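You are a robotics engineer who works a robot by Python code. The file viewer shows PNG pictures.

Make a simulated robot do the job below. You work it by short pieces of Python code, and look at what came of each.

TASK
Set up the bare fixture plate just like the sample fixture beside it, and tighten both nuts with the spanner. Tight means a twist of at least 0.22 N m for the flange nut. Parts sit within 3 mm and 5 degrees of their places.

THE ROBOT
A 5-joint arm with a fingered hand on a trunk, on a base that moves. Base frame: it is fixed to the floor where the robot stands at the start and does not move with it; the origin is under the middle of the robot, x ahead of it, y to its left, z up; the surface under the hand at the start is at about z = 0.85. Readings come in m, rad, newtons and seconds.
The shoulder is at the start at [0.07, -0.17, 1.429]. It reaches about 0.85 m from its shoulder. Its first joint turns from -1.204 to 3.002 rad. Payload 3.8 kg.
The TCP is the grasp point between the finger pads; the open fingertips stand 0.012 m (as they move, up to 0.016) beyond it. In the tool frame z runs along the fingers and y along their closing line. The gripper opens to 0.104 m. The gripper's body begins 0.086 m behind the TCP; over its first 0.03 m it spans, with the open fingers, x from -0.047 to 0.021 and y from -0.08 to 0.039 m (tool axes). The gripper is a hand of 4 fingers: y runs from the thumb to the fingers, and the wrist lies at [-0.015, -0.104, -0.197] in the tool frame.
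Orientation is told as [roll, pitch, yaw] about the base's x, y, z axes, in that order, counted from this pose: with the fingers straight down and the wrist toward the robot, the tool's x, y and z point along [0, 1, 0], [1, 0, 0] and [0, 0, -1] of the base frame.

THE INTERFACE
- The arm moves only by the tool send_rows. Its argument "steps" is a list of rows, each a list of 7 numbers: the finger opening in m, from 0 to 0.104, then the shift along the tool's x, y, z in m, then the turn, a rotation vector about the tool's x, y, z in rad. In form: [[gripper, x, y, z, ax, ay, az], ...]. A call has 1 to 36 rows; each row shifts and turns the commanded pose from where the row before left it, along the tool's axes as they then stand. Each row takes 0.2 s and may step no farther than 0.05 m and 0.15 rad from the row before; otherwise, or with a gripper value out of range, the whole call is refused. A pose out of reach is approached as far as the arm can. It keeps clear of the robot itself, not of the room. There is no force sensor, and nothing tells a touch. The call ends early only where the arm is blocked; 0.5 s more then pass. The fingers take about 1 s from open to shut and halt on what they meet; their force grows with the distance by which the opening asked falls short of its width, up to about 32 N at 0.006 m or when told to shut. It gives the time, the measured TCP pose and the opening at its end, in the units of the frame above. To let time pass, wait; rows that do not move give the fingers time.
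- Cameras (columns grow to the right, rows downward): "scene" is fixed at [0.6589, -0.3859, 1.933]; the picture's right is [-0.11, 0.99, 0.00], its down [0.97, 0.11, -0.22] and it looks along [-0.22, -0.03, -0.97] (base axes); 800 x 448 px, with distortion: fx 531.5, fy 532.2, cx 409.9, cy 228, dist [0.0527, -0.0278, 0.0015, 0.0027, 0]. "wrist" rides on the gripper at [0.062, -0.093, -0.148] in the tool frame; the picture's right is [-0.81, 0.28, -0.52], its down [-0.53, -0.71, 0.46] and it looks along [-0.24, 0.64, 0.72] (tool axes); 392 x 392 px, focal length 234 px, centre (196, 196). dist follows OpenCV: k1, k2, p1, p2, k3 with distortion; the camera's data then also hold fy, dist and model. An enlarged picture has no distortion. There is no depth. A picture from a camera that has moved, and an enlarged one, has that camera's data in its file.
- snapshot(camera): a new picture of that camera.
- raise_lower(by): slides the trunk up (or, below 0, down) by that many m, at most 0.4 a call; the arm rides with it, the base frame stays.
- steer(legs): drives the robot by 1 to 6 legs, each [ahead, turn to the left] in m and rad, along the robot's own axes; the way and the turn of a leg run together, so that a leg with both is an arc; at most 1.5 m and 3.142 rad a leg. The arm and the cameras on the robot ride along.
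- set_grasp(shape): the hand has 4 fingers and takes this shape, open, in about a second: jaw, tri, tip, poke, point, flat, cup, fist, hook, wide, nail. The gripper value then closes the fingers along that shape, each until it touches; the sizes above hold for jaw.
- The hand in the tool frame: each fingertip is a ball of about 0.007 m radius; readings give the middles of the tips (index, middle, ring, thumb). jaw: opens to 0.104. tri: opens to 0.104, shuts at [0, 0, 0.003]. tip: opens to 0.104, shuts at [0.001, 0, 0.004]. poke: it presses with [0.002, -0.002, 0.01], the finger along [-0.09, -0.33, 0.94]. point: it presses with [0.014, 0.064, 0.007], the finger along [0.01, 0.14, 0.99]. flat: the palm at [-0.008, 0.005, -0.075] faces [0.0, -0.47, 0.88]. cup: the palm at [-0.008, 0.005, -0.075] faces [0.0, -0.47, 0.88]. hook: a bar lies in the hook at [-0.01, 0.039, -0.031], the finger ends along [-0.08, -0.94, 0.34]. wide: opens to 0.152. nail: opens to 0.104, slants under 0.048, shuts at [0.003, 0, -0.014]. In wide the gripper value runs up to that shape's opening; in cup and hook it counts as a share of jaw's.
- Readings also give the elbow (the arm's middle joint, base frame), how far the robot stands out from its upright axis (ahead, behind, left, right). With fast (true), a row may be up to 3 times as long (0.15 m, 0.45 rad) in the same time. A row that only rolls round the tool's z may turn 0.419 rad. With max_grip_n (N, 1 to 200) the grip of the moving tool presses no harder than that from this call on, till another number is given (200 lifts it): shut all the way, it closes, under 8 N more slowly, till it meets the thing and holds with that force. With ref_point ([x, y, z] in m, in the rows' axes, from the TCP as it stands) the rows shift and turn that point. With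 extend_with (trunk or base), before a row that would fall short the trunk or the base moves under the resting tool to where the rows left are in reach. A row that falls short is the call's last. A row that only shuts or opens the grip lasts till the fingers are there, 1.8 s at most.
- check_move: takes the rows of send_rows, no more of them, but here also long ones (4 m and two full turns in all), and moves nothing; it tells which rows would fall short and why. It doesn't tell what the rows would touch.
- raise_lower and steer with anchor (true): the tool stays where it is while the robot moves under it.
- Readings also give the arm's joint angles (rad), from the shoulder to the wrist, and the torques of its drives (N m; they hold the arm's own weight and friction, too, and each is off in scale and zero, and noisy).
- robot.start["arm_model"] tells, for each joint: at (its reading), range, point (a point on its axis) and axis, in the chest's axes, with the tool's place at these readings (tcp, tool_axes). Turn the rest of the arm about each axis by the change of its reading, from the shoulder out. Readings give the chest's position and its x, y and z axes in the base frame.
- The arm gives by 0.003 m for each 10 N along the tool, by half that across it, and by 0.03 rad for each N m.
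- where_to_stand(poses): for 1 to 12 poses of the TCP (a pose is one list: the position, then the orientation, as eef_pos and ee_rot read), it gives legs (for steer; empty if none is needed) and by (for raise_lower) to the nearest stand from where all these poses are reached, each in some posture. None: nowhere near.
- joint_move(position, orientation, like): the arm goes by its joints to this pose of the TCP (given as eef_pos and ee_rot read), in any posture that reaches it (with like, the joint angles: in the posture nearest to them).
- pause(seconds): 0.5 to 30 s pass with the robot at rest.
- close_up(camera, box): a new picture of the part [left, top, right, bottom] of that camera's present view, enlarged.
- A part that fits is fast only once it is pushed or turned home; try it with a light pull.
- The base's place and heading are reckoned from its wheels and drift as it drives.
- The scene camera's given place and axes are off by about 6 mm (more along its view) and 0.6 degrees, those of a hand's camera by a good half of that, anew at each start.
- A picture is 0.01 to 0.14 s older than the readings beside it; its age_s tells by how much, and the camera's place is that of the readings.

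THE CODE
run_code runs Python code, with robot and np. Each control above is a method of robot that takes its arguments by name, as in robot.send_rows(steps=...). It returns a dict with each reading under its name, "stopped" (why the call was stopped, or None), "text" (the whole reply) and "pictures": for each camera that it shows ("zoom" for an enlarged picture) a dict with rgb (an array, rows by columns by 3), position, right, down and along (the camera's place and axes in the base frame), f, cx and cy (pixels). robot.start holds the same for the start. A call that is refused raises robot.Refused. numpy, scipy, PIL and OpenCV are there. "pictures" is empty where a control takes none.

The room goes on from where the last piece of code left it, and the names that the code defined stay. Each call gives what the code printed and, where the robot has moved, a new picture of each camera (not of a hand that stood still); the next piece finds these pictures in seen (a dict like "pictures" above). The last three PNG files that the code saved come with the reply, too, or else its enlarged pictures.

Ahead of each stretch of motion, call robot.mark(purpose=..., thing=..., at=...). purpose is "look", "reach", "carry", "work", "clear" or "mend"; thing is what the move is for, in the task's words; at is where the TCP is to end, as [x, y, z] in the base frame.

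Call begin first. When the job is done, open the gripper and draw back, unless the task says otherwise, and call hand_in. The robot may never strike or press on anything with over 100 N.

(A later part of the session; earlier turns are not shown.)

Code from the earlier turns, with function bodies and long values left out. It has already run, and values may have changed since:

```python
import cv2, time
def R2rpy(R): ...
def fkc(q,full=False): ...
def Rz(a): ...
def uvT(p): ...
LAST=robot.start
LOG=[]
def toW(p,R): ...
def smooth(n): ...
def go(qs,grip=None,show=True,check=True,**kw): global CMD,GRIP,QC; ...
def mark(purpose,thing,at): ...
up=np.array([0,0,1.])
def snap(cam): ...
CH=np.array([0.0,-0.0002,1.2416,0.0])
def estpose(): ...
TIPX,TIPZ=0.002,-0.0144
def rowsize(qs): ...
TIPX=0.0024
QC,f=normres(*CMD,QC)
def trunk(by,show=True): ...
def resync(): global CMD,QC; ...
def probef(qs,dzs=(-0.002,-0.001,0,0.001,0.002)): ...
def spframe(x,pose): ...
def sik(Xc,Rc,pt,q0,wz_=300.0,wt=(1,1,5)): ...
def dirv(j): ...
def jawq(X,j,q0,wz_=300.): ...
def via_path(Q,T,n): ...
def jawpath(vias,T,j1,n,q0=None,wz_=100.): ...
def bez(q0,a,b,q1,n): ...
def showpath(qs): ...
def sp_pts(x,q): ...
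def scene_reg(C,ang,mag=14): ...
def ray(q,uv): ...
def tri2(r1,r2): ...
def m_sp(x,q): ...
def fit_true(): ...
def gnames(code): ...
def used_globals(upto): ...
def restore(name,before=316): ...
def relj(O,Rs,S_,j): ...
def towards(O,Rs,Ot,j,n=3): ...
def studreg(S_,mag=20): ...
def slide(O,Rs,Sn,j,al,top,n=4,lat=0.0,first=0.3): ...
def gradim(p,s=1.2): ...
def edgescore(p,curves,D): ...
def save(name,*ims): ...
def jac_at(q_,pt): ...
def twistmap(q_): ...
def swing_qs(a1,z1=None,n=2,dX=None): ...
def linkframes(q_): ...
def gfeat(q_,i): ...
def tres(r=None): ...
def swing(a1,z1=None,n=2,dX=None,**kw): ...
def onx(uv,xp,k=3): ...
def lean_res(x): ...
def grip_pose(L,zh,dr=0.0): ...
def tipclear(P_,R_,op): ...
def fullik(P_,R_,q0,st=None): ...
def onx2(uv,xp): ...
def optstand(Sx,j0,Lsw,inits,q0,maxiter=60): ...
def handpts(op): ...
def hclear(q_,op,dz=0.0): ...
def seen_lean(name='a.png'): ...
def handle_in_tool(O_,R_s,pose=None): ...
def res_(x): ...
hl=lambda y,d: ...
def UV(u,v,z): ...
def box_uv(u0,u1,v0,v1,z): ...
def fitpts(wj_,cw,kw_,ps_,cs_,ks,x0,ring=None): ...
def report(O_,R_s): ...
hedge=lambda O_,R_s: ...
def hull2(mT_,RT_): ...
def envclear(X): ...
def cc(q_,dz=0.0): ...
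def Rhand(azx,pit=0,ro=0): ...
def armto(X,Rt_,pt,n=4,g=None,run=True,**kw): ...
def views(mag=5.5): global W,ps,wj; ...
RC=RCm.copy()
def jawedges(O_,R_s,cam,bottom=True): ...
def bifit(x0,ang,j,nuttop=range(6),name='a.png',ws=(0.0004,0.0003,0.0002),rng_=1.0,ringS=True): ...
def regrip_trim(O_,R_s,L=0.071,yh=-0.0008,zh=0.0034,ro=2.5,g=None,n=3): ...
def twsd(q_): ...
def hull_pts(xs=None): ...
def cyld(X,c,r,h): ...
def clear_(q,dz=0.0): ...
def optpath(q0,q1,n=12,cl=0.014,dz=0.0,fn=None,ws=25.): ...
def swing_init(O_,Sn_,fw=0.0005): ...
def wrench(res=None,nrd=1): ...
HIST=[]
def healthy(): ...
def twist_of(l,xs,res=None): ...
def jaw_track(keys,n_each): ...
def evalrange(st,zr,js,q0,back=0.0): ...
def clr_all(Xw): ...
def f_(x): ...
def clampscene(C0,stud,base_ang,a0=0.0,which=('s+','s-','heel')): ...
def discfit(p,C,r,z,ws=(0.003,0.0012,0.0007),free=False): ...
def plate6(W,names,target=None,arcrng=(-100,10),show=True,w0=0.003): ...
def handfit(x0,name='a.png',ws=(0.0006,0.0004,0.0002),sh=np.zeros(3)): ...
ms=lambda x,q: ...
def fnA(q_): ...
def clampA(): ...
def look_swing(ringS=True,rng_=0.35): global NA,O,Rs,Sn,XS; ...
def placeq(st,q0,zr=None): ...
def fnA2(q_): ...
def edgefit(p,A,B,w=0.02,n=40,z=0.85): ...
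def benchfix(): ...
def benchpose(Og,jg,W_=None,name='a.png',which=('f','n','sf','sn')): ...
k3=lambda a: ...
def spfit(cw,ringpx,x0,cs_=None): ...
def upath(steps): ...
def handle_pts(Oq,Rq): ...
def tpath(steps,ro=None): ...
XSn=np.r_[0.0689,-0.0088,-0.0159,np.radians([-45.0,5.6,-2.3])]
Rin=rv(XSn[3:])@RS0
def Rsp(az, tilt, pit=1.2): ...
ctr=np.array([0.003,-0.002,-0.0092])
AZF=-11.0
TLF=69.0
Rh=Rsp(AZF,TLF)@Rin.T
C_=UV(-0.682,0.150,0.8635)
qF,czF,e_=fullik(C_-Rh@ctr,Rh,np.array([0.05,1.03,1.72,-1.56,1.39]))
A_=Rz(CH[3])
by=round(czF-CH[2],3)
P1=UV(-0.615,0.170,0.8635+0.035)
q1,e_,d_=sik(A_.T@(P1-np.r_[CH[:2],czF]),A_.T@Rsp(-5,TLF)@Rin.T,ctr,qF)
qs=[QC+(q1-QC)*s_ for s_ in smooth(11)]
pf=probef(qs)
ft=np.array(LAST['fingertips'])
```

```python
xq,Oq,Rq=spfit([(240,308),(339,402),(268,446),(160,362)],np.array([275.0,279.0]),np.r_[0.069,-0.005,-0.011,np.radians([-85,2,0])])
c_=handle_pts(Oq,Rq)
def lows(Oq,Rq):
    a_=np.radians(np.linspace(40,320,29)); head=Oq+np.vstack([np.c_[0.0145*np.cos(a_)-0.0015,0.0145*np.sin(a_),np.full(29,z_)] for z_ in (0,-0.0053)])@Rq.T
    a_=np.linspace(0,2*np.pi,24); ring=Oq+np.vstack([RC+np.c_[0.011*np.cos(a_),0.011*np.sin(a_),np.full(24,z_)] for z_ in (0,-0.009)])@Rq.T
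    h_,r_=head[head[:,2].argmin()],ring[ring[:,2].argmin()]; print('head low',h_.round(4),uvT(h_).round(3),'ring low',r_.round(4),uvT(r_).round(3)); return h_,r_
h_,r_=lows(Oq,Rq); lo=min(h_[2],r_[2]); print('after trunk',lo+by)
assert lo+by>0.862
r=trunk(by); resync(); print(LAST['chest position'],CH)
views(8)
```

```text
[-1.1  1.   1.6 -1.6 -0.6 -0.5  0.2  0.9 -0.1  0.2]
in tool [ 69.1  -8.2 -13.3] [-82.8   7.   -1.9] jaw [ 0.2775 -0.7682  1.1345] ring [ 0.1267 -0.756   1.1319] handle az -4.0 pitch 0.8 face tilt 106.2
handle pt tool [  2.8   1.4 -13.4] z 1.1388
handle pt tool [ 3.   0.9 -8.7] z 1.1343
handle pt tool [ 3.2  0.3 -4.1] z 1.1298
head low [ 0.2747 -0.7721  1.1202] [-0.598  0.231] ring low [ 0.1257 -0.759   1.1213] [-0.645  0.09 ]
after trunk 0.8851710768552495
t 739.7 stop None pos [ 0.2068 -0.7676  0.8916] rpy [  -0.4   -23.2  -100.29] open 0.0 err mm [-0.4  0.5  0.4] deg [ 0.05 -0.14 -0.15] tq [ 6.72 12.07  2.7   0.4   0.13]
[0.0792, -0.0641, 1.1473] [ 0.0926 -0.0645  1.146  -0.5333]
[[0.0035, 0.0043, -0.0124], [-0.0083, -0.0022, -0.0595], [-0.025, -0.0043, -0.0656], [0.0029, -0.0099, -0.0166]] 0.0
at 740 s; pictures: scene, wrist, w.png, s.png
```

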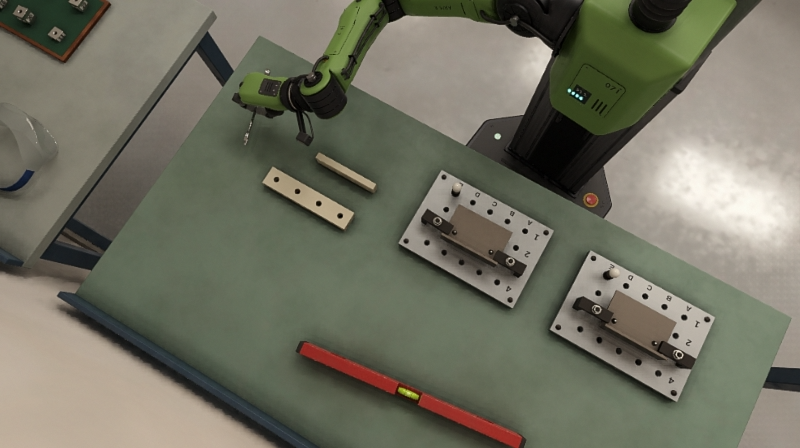

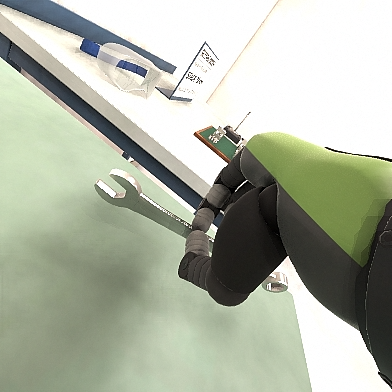

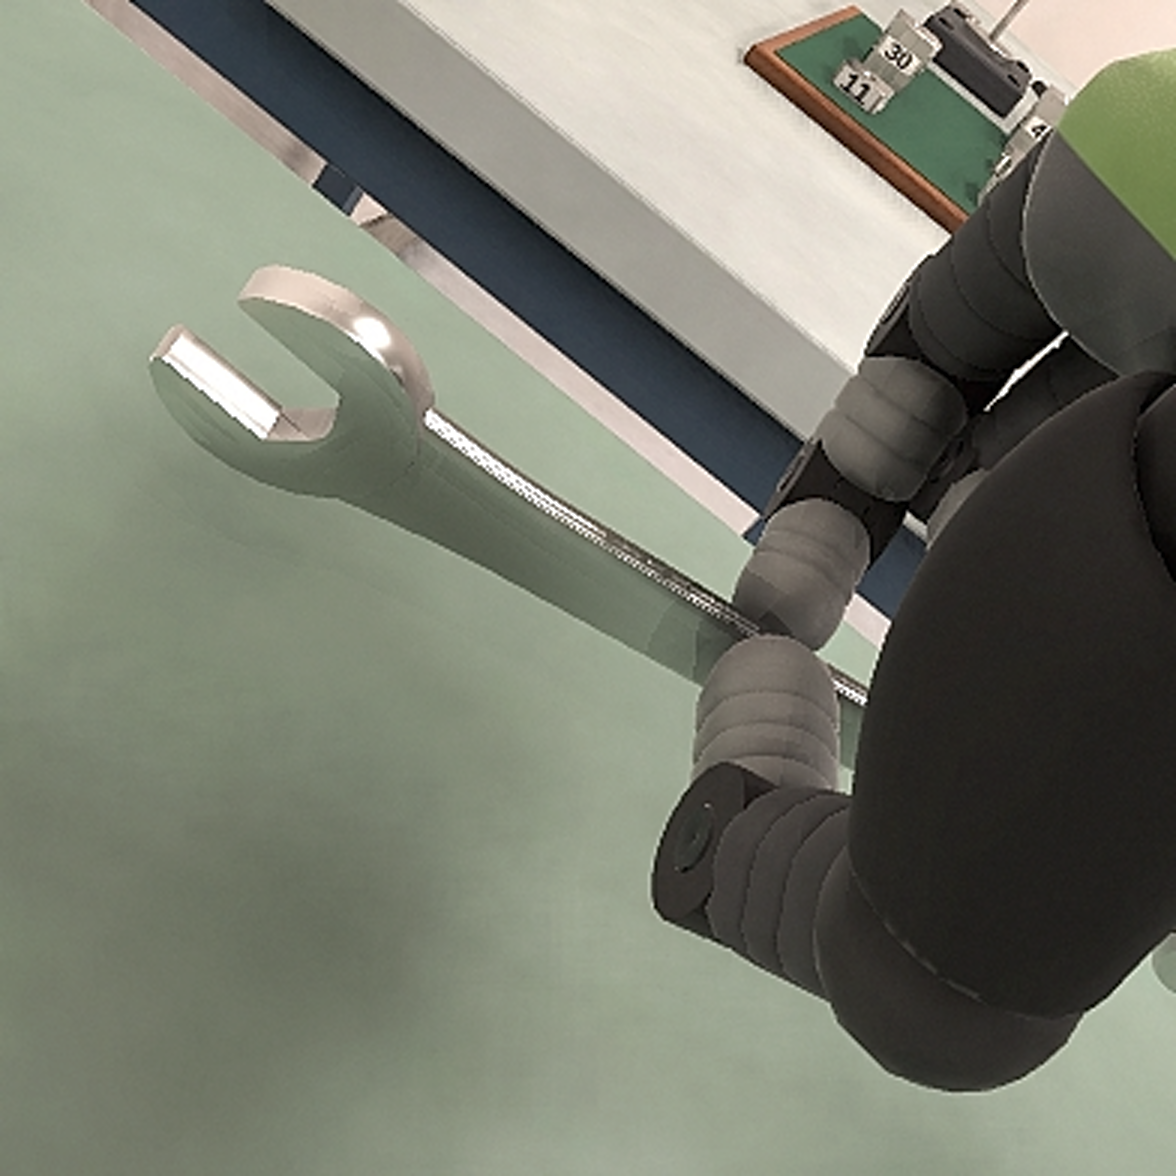

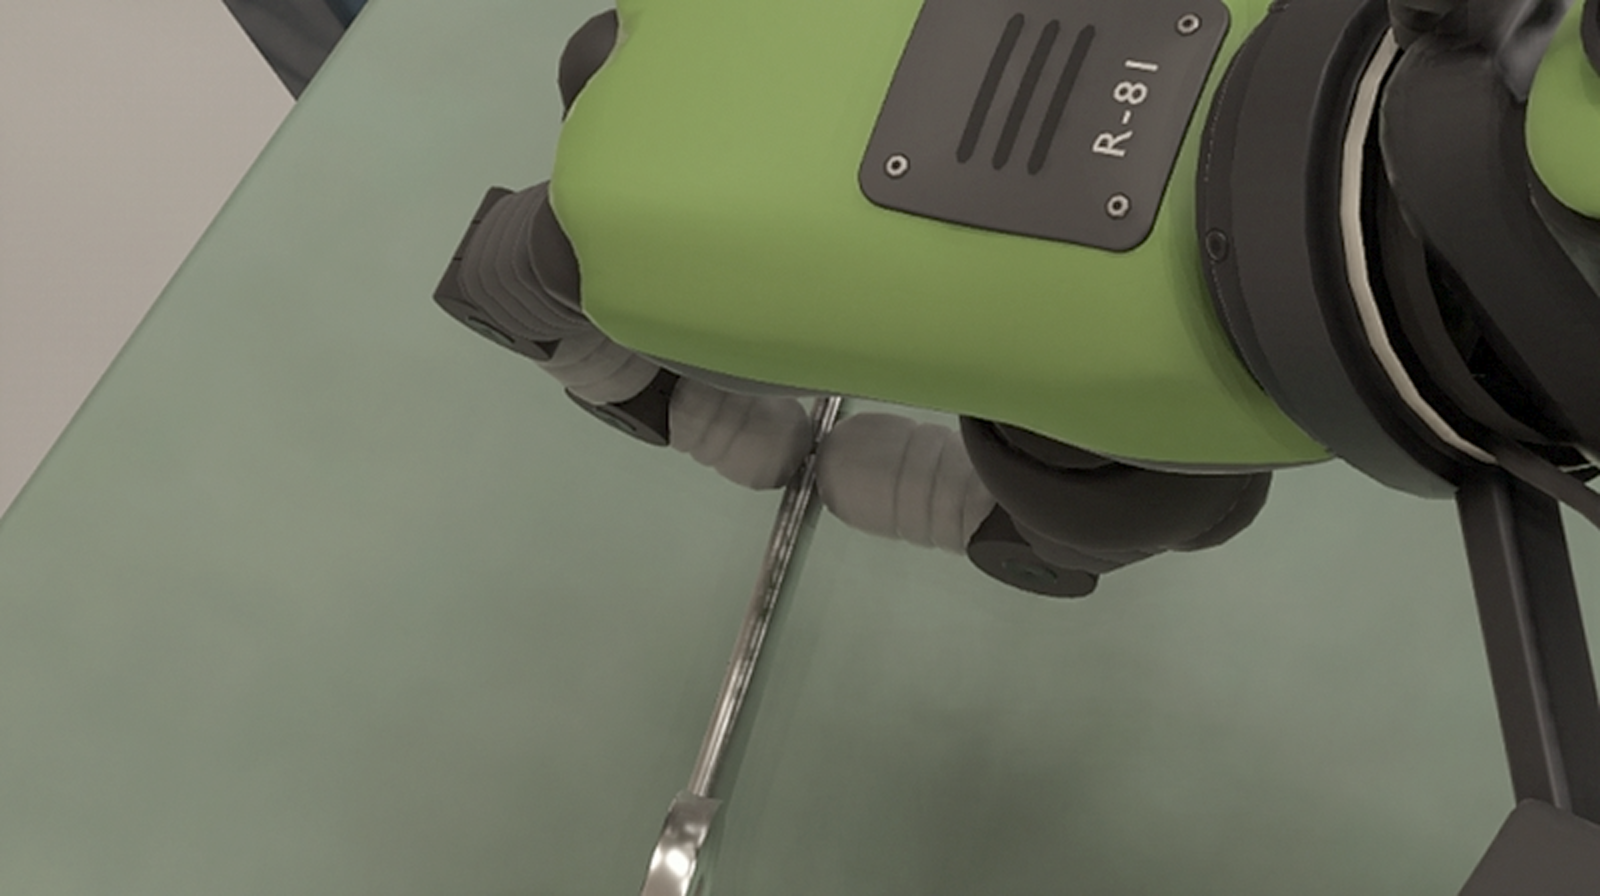

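```python
views(8)
S=snap('scene'); save('full.png',S['rgb'])
print(QC.round(3),CH,tres().round(2))
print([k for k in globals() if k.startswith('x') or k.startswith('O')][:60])
```

```text
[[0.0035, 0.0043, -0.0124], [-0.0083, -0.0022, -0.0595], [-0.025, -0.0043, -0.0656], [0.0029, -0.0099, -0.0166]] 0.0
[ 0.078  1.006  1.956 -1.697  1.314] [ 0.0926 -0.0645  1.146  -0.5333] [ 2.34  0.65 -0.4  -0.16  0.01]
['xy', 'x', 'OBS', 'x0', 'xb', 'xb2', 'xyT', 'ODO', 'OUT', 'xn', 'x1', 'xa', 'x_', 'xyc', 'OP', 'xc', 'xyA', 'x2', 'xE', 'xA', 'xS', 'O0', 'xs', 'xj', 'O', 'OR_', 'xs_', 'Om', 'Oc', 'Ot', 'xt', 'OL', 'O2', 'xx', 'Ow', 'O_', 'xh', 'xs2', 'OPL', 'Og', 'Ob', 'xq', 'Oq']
at 740 s; pictures: w.png, s.png, full.png
```

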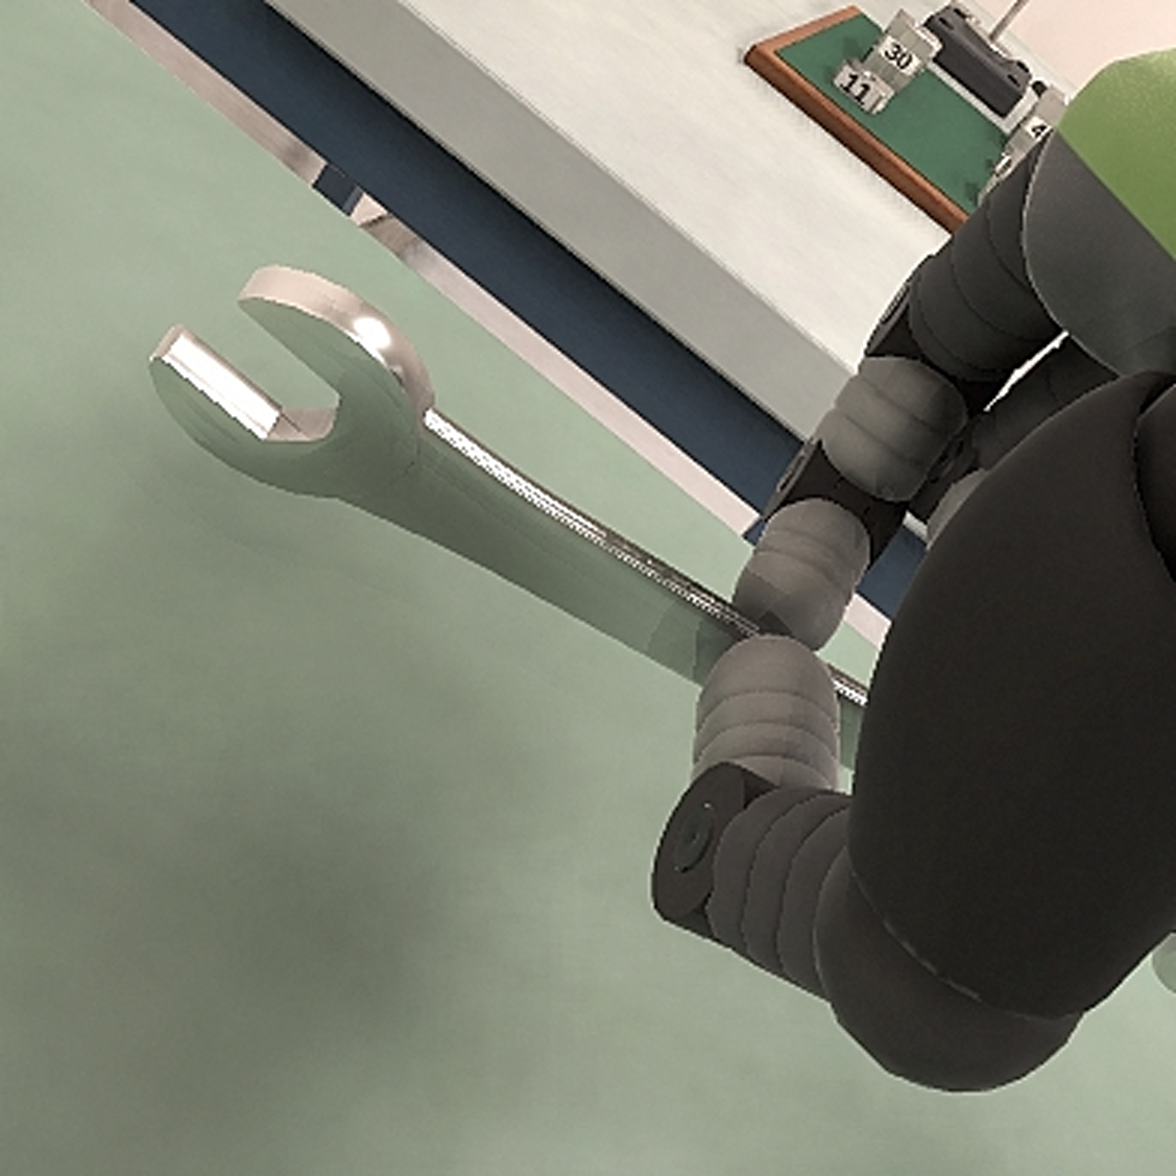

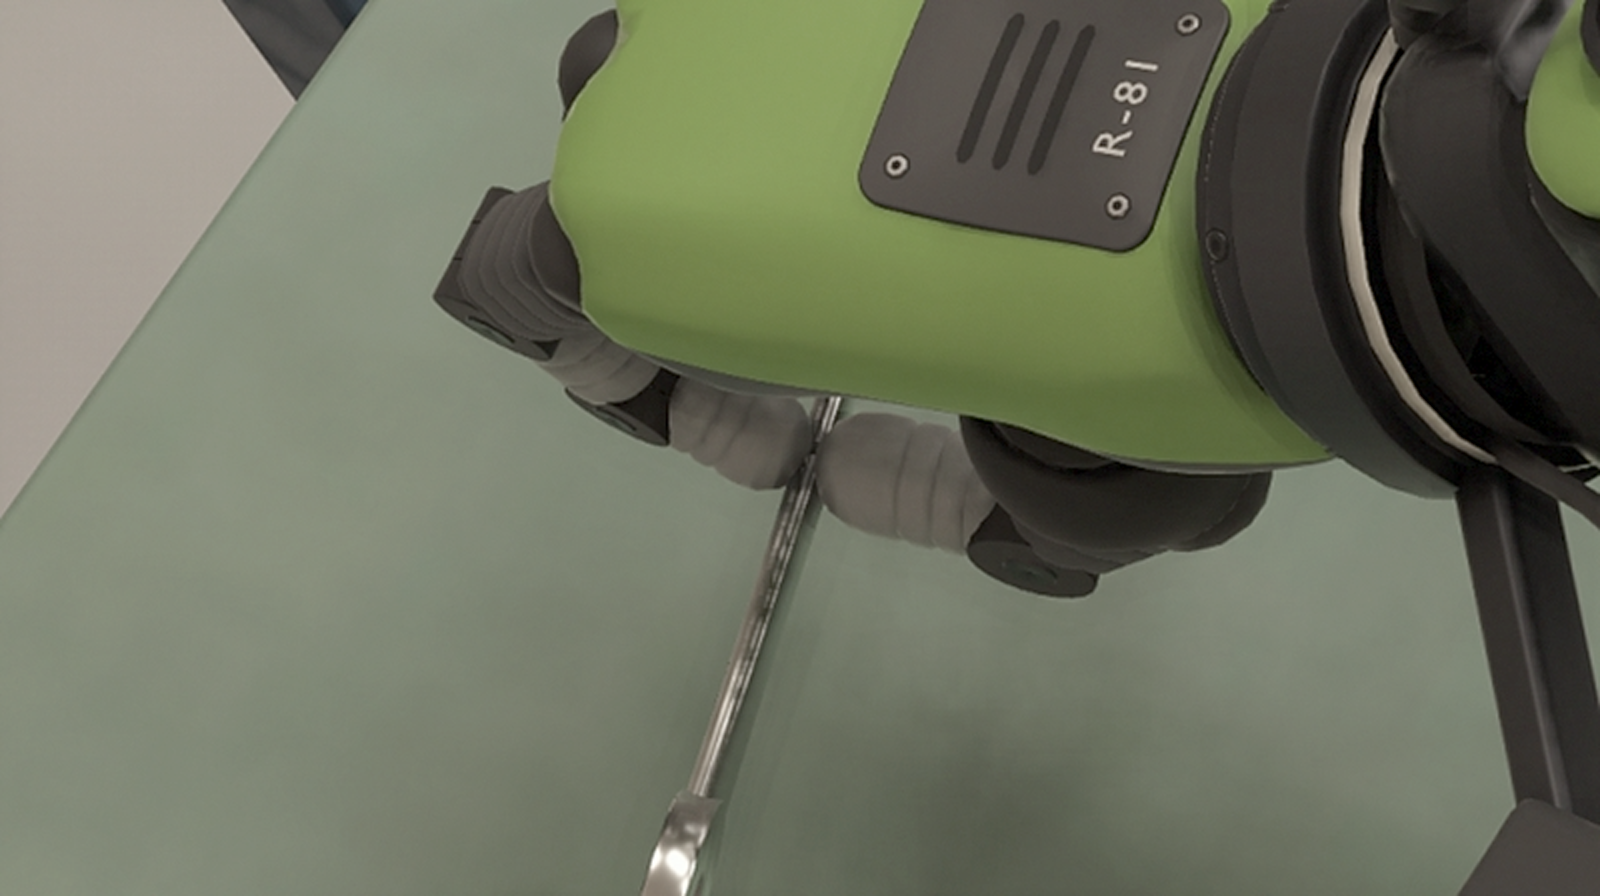

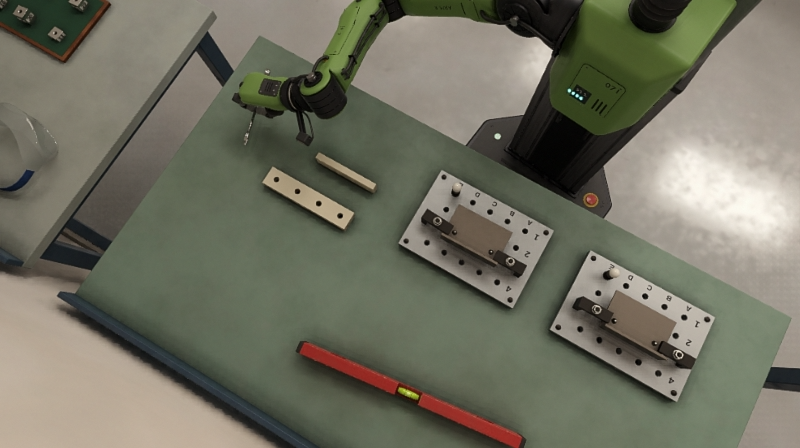

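```python
print((xq[:3]*1e3).round(1),np.degrees(xq[3:]).round(1))
Oq,Rq=spframe(xq,estpose()); lows(Oq,Rq); c_=handle_pts(Oq,Rq); print(c_,uvT(c_))
ctr=np.array([0.003,0.001,-0.0087])
P_,R_=estpose()
def report(q):
    Pw,Rw=toW(*fkc(q)); O1,R1=spframe(xq,(Pw,Rw)); hd=R1@np.r_[-RC[:2],0]/np.linalg.norm(RC[:2])
    print(' rpy',np.degrees(R2rpy(Rw)).round(1),'q',q.round(2),'az %.1f pitch %.1f tilt %.1f'%(np.degrees(np.arctan2(hd[1],hd[0])),np.degrees(np.arcsin(hd[2])),np.degrees(np.arccos(R1[2,2]))))
    lows(O1,R1); cen=(O1+O1+R1@RC)/2; print('  centre uv',uvT(cen).round(3))
    return O1,R1
report(QC)
A_=Rz(CH[3])
for daz in (-8,-12,-16,-20):
    X=UV(-0.680,0.147,0.865)
    Rt=Rz(np.radians(daz))@R_
    q,e,d=sik(A_.T@(X-CH[:3]),A_.T@Rt,ctr,QC)
    print(daz,e.round(1),d.round(1)); report(q)
```

```text
[ 69.1  -8.2 -13.3] [-82.8   7.   -1.9]
head low [ 0.2746 -0.7718  0.8854] [-0.597  0.231] ring low [ 0.1256 -0.7587  0.8865] [-0.645  0.089]
handle pt tool [  2.8   1.4 -13.4] z 0.904
handle pt tool [ 3.   0.9 -8.7] z 0.8995
handle pt tool [ 3.2  0.3 -4.1] z 0.895
[ 0.2106 -0.7659  0.8995] [-0.6176  0.17  ]
 rpy [  -0.6  -23.3 -100.1] q [ 0.08  1.01  1.96 -1.7   1.31] az -3.8 pitch 0.6 tilt 106.3
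head low [ 0.2748 -0.7718  0.8849] [-0.597  0.231] ring low [ 0.1258 -0.7591  0.8865] [-0.645  0.09 ]
  centre uv [-0.617  0.161]
-8 [-0.1 -0.1  0. ] [ 0.  0. -0.]
 rpy [  -0.5  -23.3 -108.3] q [ 0.04  1.04  1.74 -1.59  1.42] az -12.0 pitch 0.7 tilt 106.3
head low [ 0.2271 -0.8286  0.8508] [-0.668  0.21 ] ring low [ 0.0814 -0.7948  0.8522] [-0.696  0.063]
  centre uv [-0.678  0.138]
-12 [ 1.6  1.  -0. ] [-0. -0.  0.]
 rpy [   0.6  -21.6 -112.3] q [ 0.09  1.01  1.72 -1.64  1.42] az -15.6 pitch 1.9 tilt 104.7
head low [ 0.2264 -0.8322  0.8521] [-0.672  0.211] ring low [ 0.0831 -0.7894  0.8505] [-0.69   0.063]
  centre uv [-0.678  0.138]
-16 [ 3.3  2.1 -0.1] [-0. -0.  0.]
 rpy [   1.7  -19.9 -116.2] q [ 0.14  0.98  1.69 -1.68  1.43] az -19.2 pitch 3.1 tilt 103.1
head low [ 0.2255 -0.8358  0.8534] [-0.676  0.212] ring low [ 0.0852 -0.7841  0.8487] [-0.684  0.063]
  centre uv [-0.677  0.138]
-20 [ 5.1  3.2 -0.1] [-0. -0.  0.]
 rpy [   2.7  -18.1 -120.1] q [ 0.18  0.96  1.66 -1.72  1.45] az -22.9 pitch 4.3 tilt 101.5
head low [ 0.2243 -0.8393  0.8548] [-0.679  0.212] ring low [ 0.0878 -0.779   0.847 ] [-0.679  0.063]
  centre uv [-0.676  0.138]
at 740 s; pictures: none, as the robot has not moved
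```

```python
P_,R_=estpose(); A_=Rz(CH[3]); Rt=Rz(np.radians(-9.3))@R_
X0=P_+R_@ctr; X1=UV(-0.680,0.149,0.8645)
qs=[];q=QC
for s,h in [(0.15,0.08),(0.45,0.28),(0.75,0.53),(0.94,0.76),(1,0.92),(1,1)]:
    X=X0+(X1-X0)*[s,s,h]; Rs=Rz(np.radians(-9.3*s))@R_
    q,e,d=sik(A_.T@(X-CH[:3]),A_.T@Rs,ctr,q); qs.append(q)
report(qs[-1]); print(probef(qs),rowsize(qs))
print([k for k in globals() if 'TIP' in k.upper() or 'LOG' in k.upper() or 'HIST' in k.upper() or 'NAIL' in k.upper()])
```

```text
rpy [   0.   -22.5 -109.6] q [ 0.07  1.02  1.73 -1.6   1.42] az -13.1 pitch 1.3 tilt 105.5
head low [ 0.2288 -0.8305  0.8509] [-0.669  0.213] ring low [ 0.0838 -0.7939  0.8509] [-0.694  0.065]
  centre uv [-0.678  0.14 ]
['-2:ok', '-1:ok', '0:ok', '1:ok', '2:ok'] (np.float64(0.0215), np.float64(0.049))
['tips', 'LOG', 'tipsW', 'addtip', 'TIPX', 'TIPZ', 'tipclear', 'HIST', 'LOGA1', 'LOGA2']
at 740 s; pictures: scene, wrist
```

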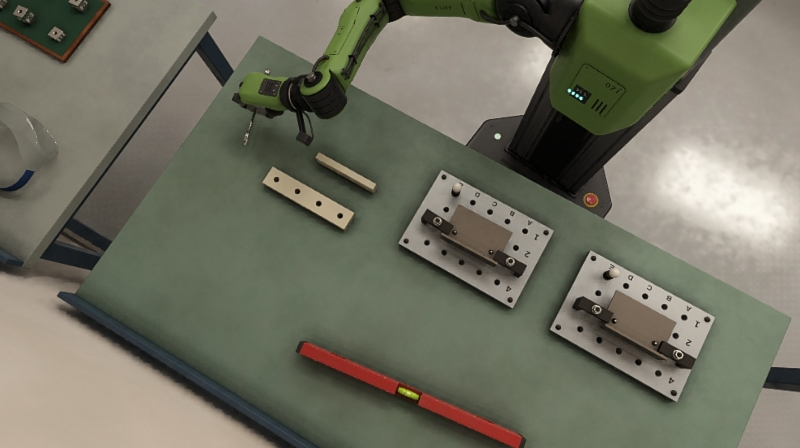

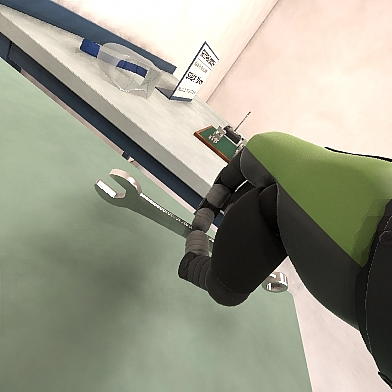

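```python
mark('carry','spanner',toW(*fkc(qs[-1]))[0])
go(qs); resync(); print(tres().round(2)); views(8)
print(type(TIPX),type(TIPZ),TIPX,TIPZ)
print(type(HIST),len(HIST),type(LOG),len(LOG))
```

```text
t 741.2 stop None pos [ 0.1607 -0.8162  0.8547] rpy [   0.17  -22.4  -109.69] open 0.0 err mm [-2.  -0.3 -1.4] deg [ 0.05 -0.16 -0.05] tq [ 6.77 13.31  3.12  0.15  0.07]
[ 2.48  0.77 -0.03 -0.32 -0.05]
[[0.0035, 0.0043, -0.0124], [-0.0083, -0.0022, -0.0595], [-0.025, -0.0043, -0.0656], [0.0029, -0.0099, -0.0166]] 0.0
<class 'float'> <class 'float'> 0.0024 -0.0144
<class 'list'> 38 <class 'list'> 374
at 741 s; pictures: scene, wrist, w.png, s.png
```

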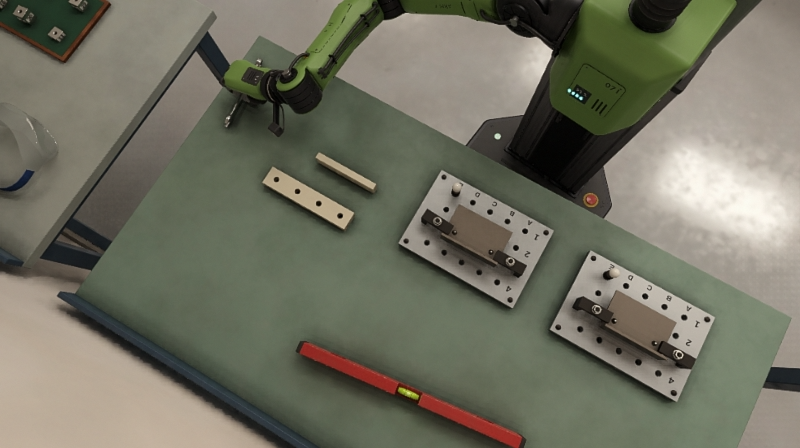

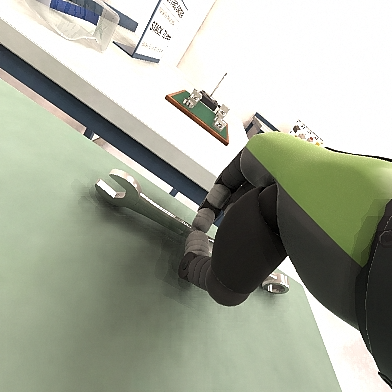

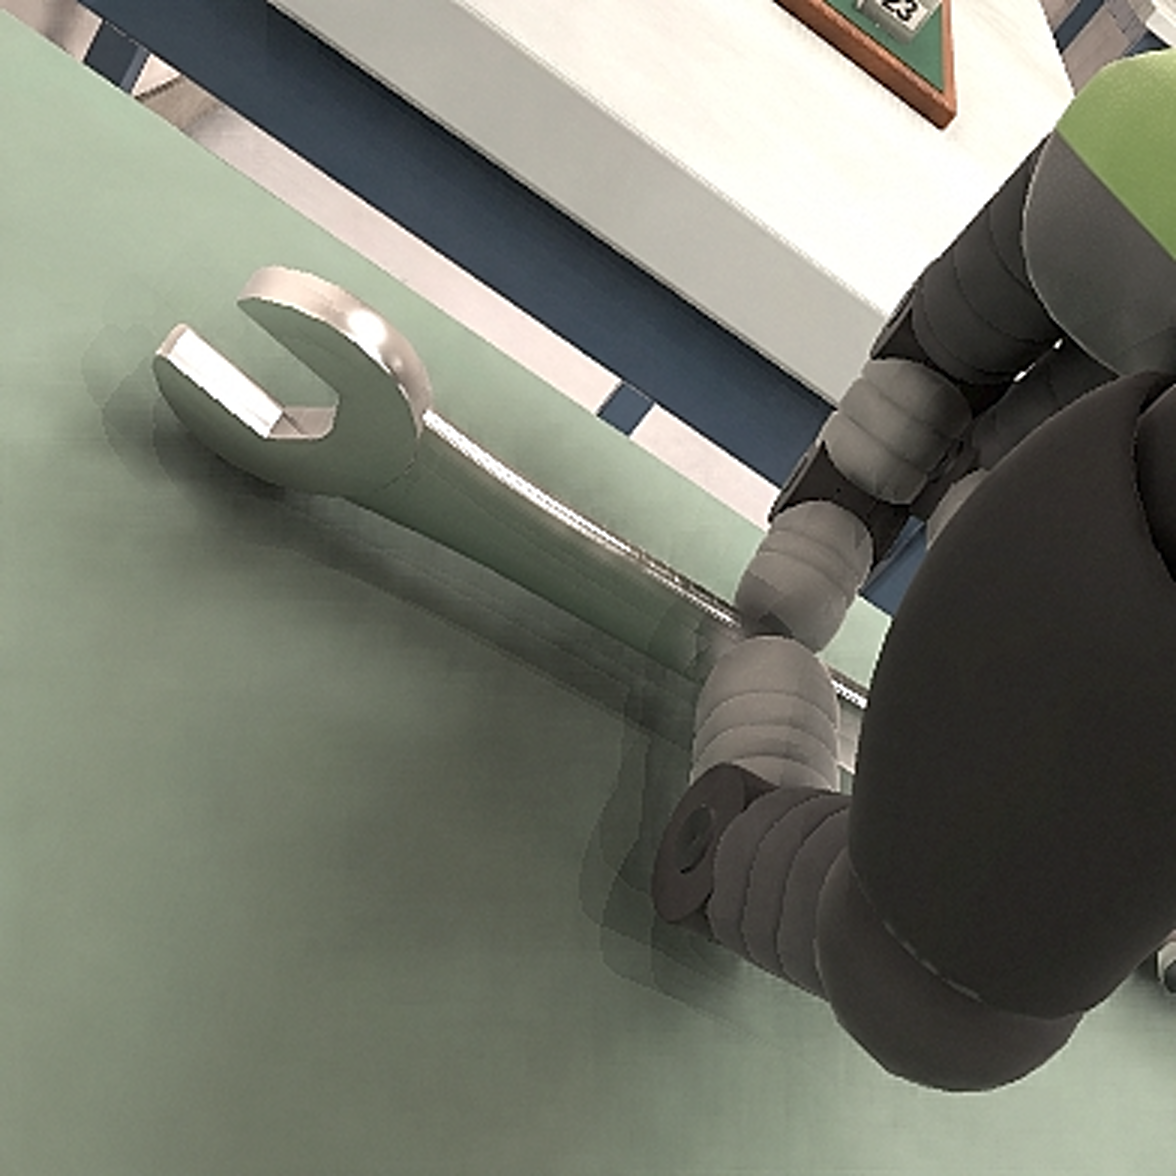

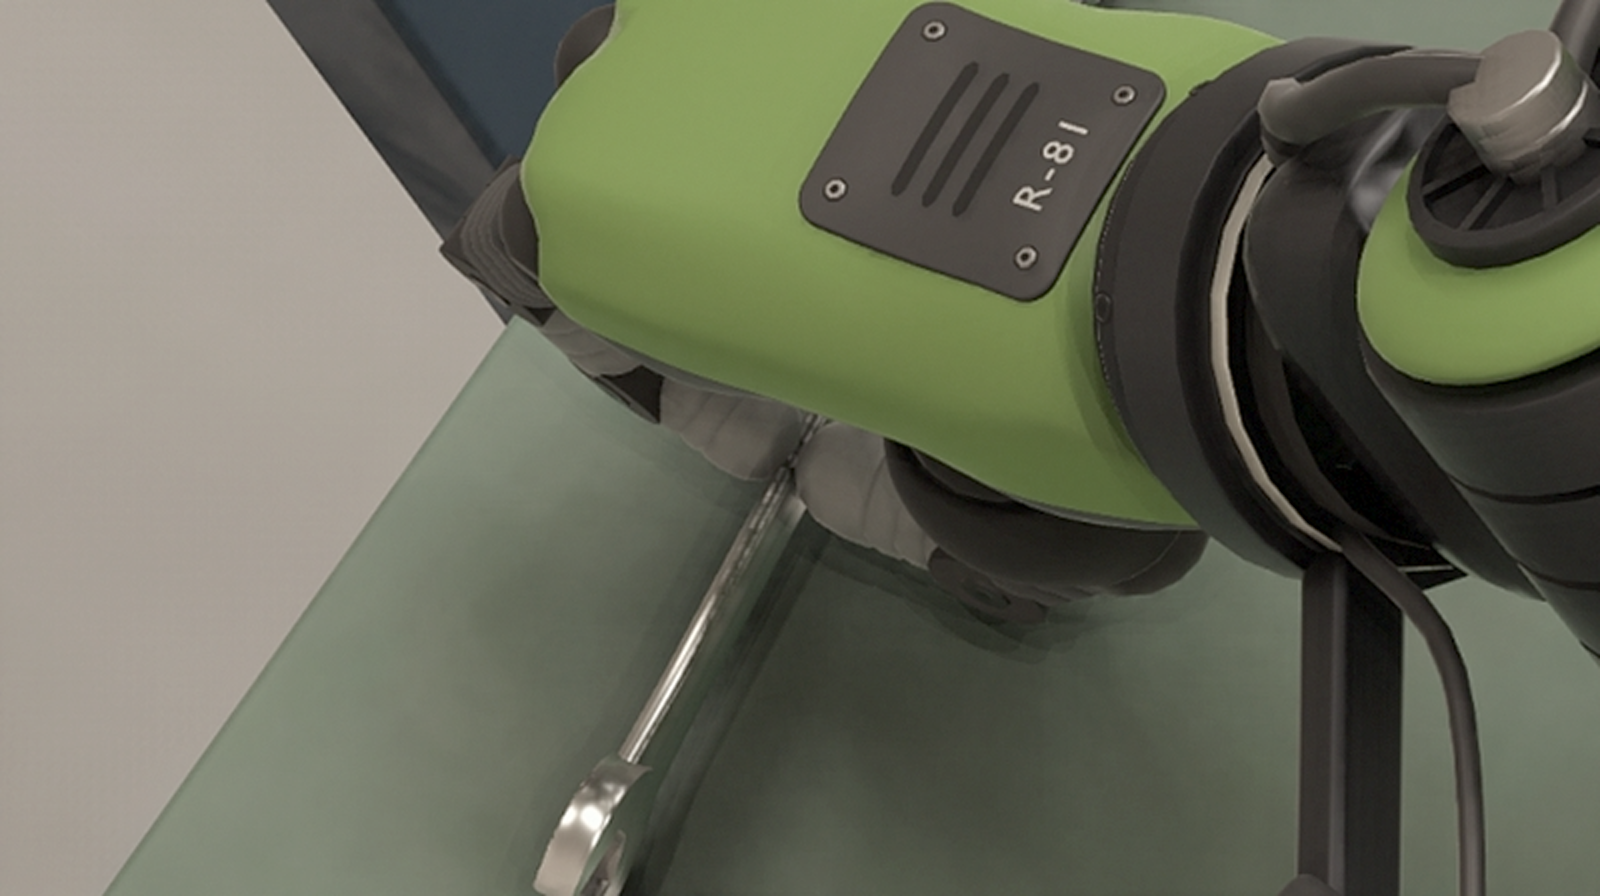

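```python
seen_=set()
rows_=[]
for r in LOG:
    if isinstance(r,dict) and r.get('shape')=='nail':
        k=round(r['opening'],3)
        if k in seen_: continue
        seen_.add(k); rows_.append((r['opening'],r['time'],r['fingertips'][0],r['fingertips'][3]))
for a in sorted(rows_): print(a)
P_,R_=estpose(); print(P_,R_.round(3))
for t in LAST['fingertips']: w=P_+R_@np.array(t); print(uvT(w).round(4),w[2].round(4))
```

```text
(0.0003, 712.6, [0.0035, 0.0063, -0.0146], [0.0018, -0.0141, -0.0134])
(0.0014, 542.4, [0.0039, 0.0058, -0.0141], [0.0032, -0.0078, -0.0163])
(0.0034, 710.3, [0.0082, 0.0056, -0.0156], [0.0025, -0.0139, -0.0133])
(0.0036, 725.5, [0.005, 0.0036, -0.0166], [0.004, -0.008, -0.0174])
(0.0051, 720.7, [0.0044, 0.0075, -0.013], [0.0027, -0.0141, -0.0141])
(0.006, 541.4, [0.0049, 0.0079, -0.0145], [0.0035, -0.0134, -0.0132])
(0.0071, 540.5, [0.0037, 0.0099, -0.0144], [0.0031, -0.0139, -0.0156])
(0.0083, 565.5, [0.0042, 0.0104, -0.0132], [0.0021, -0.0141, -0.0148])
(0.0087, 560.8, [0.003, 0.0102, -0.0139], [0.0022, -0.0129, -0.0148])
(0.0104, 152.0, [0.0039, 0.012, -0.0141], [0.0032, -0.0153, -0.0153])
(0.0111, 154.6, [0.0039, 0.012, -0.0141], [0.0018, -0.0146, -0.014])
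(0.0116, 261.6, [0.0028, 0.0131, -0.0129], [0.0027, -0.0135, -0.016])
(0.0129, 151.1, [0.0034, 0.0129, -0.0131], [0.0021, -0.0155, -0.0135])
(0.0138, 708.3, [0.0031, 0.0115, -0.0131], [0.0024, -0.016, -0.0147])
(0.0149, 559.8, [0.0034, 0.0133, -0.0137], [0.0024, -0.0146, -0.0155])
(0.0169, 375.0, [0.0021, 0.0144, -0.0153], [0.0025, -0.0164, -0.0157])
(0.0193, 174.1, [0.0029, 0.0171, -0.0138], [0.0029, -0.0181, -0.0145])
(0.0198, 172.8, [0.0029, 0.0171, -0.0138], [0.0029, -0.0181, -0.0145])
(0.0215, 188.8, [0.0036, 0.0181, -0.014], [0.0027, -0.0187, -0.0152])
(0.022, 183.3, [0.0025, 0.0175, -0.0137], [0.0023, -0.0188, -0.015])
(0.0226, 232.5, [0.0029, 0.0193, -0.0139], [0.002, -0.0189, -0.0148])
(0.024, 723.3, [0.0023, 0.0181, -0.0141], [0.0027, -0.0183, -0.015])
(0.0245, 558.6, [0.0026, 0.0194, -0.0141], [0.0018, -0.0214, -0.0139])
(0.026, 534.6, [0.0022, 0.0199, -0.0129], [0.003, -0.0215, -0.015])
(0.0273, 147.8, [0.0022, 0.0178, -0.0141], [0.0025, -0.021, -0.0161])
(0.0281, 148.4, [0.0021, 0.0218, -0.0142], [0.0018, -0.0219, -0.0144])
(0.0294, 234.0, [0.0024, 0.0212, -0.0137], [0.0032, -0.0231, -0.0149])
(0.0296, 567.8, [0.0018, 0.0217, -0.014], [0.0021, -0.0234, -0.0154])
(0.0713, 362.3, [-0.0001, 0.0336, 0.0038], [0.0002, -0.0352, 0.0031])
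(0.0923, 145.8, [0.0004, 0.0535, 0.0045], [0.0007, -0.0581, 0.001])
(0.0949, 554.4, [0.001, 0.0529, 0.0037], [0.0001, -0.0572, 0.0016])
(0.0958, 526.0, [-0.0001, 0.0573, 0.0035], [0.0001, -0.0591, 0.0005])
(0.1029, 703.5, [-0.0011, 0.0579, 0.0033], [0.0001, -0.0591, 0.0016])
[ 0.1622 -0.8161  0.8555] [[ 0.942 -0.311 -0.126]
 [-0.336 -0.87  -0.36 ]
 [ 0.003  0.381 -0.925]]
[-0.682   0.1492] 0.8686
[-0.6589  0.1357] 0.9096
[-0.6558  0.1187] 0.9144
[-0.6673  0.1476] 0.8671
at 741 s; pictures: none, as the robot has not moved
```

```python
P_,R_=estpose(); ud=-R_[:,1]*[1,1,0]; ud/=np.linalg.norm(ud); print(np.degrees(np.arctan2(ud[1],ud[0])))
qs=upath([(2.5,0.8),(8,1.3),(14,1.5),(19,2.5)])
mark('clear','spanner',toW(*fkc(qs[-1]))[0])
go(qs,[0.008,0.008,0.008,0.008]); resync(); print(tres().round(2)); views(8)
```

```text
70.31025874021826
left [ 0.4  0.3 -0. ] ['-2:ok', '-1:ok', '0:ok', '1:ok', '2:ok']
t 742.5 stop None pos [ 0.1686 -0.797   0.8602] rpy [   0.29  -22.06 -109.4 ] open 0.0096 err mm [-0.6  1.1  1.9] deg [-0.01  0.02  0.16] tq [ 7.21 12.39  2.75  0.12  0.03]
[ 2.98  0.19 -0.39 -0.34 -0.09]
[[0.0029, 0.0125, -0.014], [-0.0092, -0.0033, -0.0514], [-0.0251, -0.0068, -0.0579], [0.0034, -0.0123, -0.0153]] 0.0096
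at 742 s; pictures: scene, wrist, w.png, s.png
```

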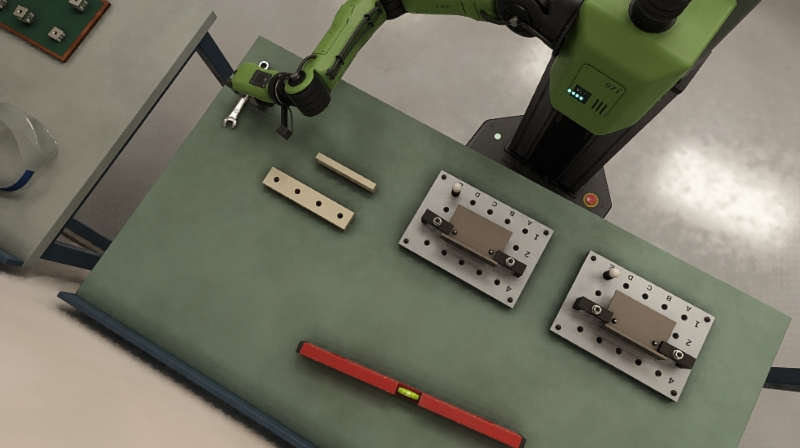

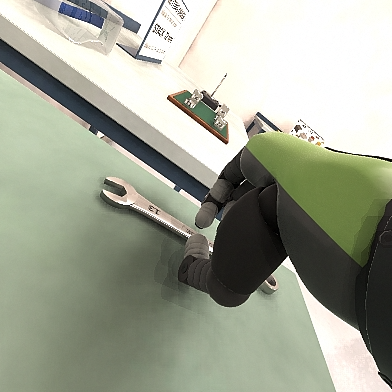

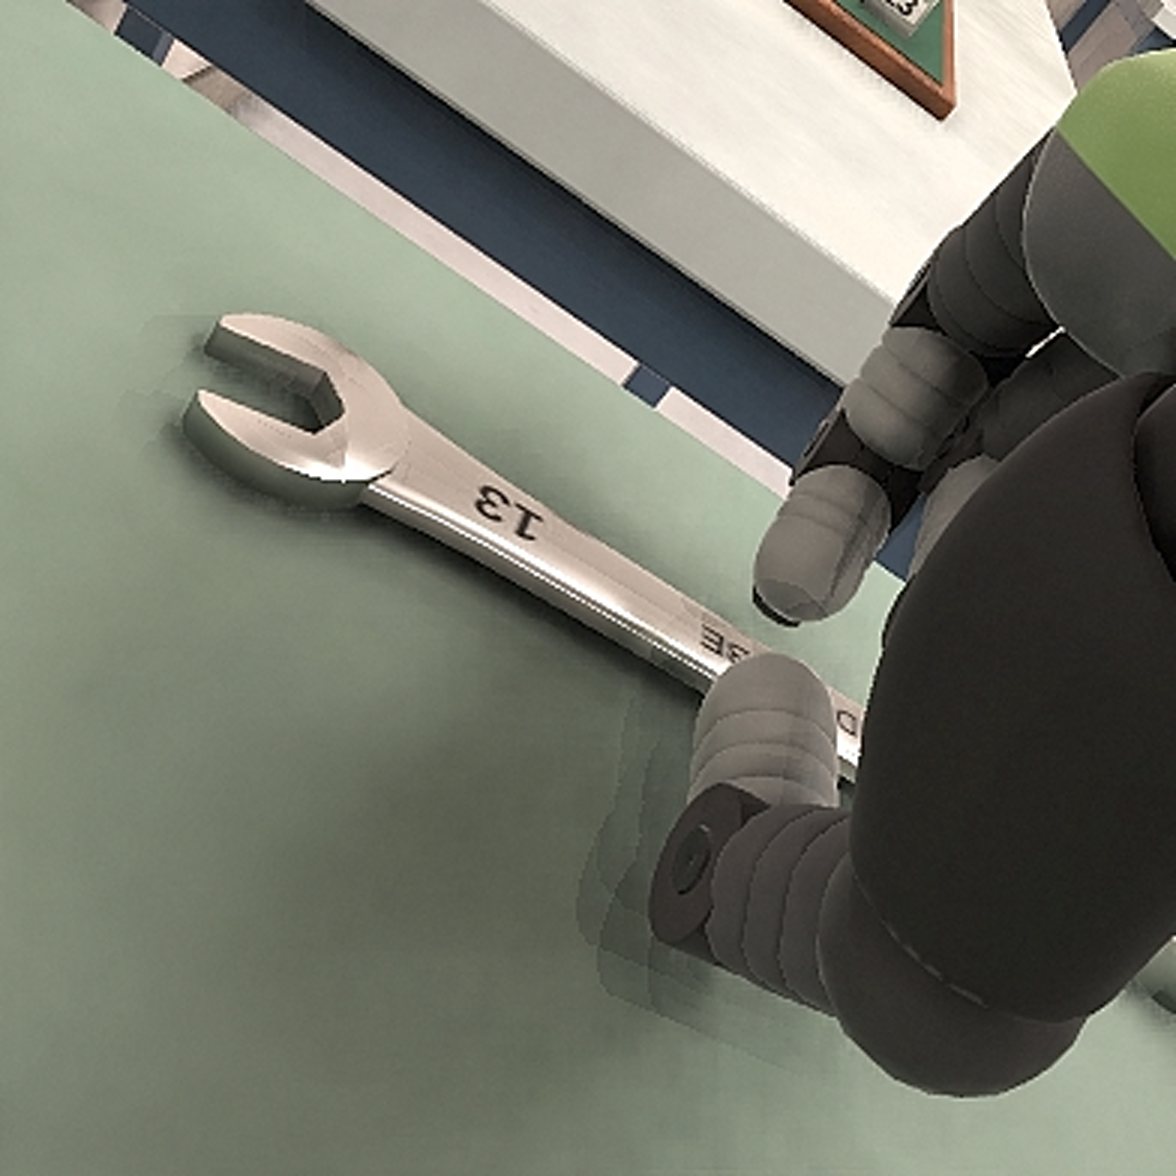

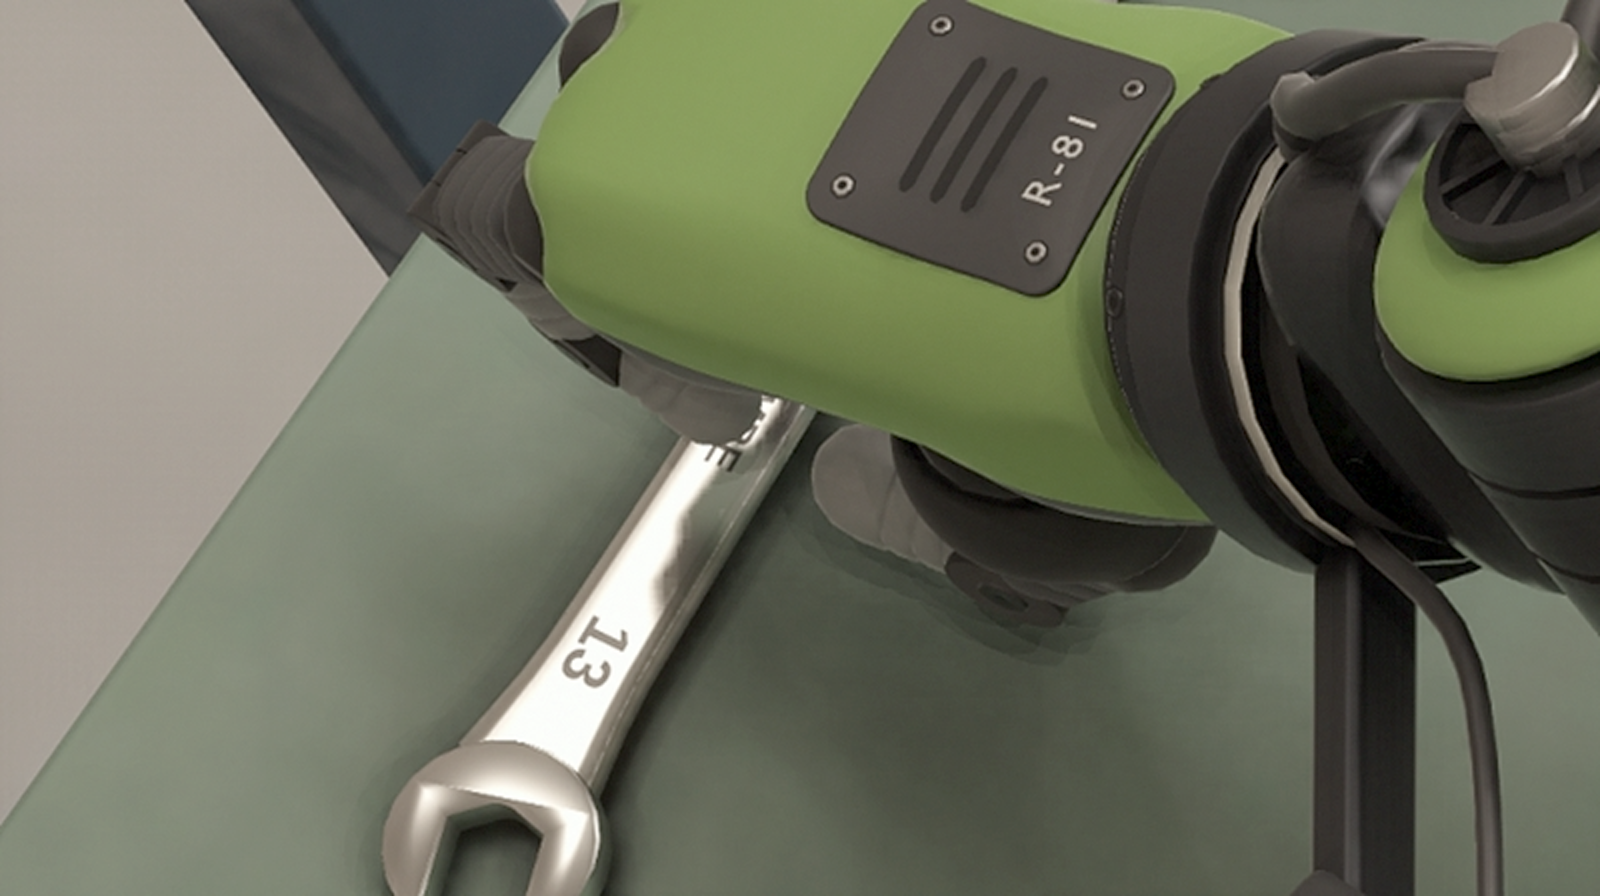

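```python
P_,R_=estpose(); A_=Rz(CH[3]); Pc,Rc_=fkc(QC); q=QC; qs=[]
for dz in (0.008,0.028,0.06,0.10,0.135,0.15):
    q,e,d=sik(Pc+up*dz,Rc_,np.zeros(3),q); qs.append(q)
Pw,Rw=toW(*fkc(qs[-1])); print(Pw.round(3),np.degrees(R2rpy(Rw)).round(1),qs[-1].round(2),probef(qs),rowsize(qs))
assert probef(qs)[2].endswith('ok')
mark('clear','spanner',Pw)
go(qs,[0.008,0.008,0.03,0.06,0.09,0.10]); resync()
S=snap('scene'); save('full.png',cv2.resize(S['rgb'],None,fx=2,fy=2,interpolation=cv2.INTER_CUBIC))
```

```text
[ 0.169 -0.798  1.008] [  -4.8  -25.  -109.6] [ 0.4   1.08  1.88 -1.97  1.08] ['-2:ok', '-1:ok', '0:ok', '1:ok', '2:ok'] (np.float64(0.04), np.float64(0.032))
t 744.2 stop None pos [ 0.1693 -0.798   1.0092] rpy [  -4.76  -24.92 -109.63] open 0.0895 err mm [ 0.1 -0.2  1.2] deg [ 0.05 -0.01 -0.05] tq [ 7.79 12.54  2.55  0.51  0.13]
at 744 s; pictures: scene, wrist, full.png
```

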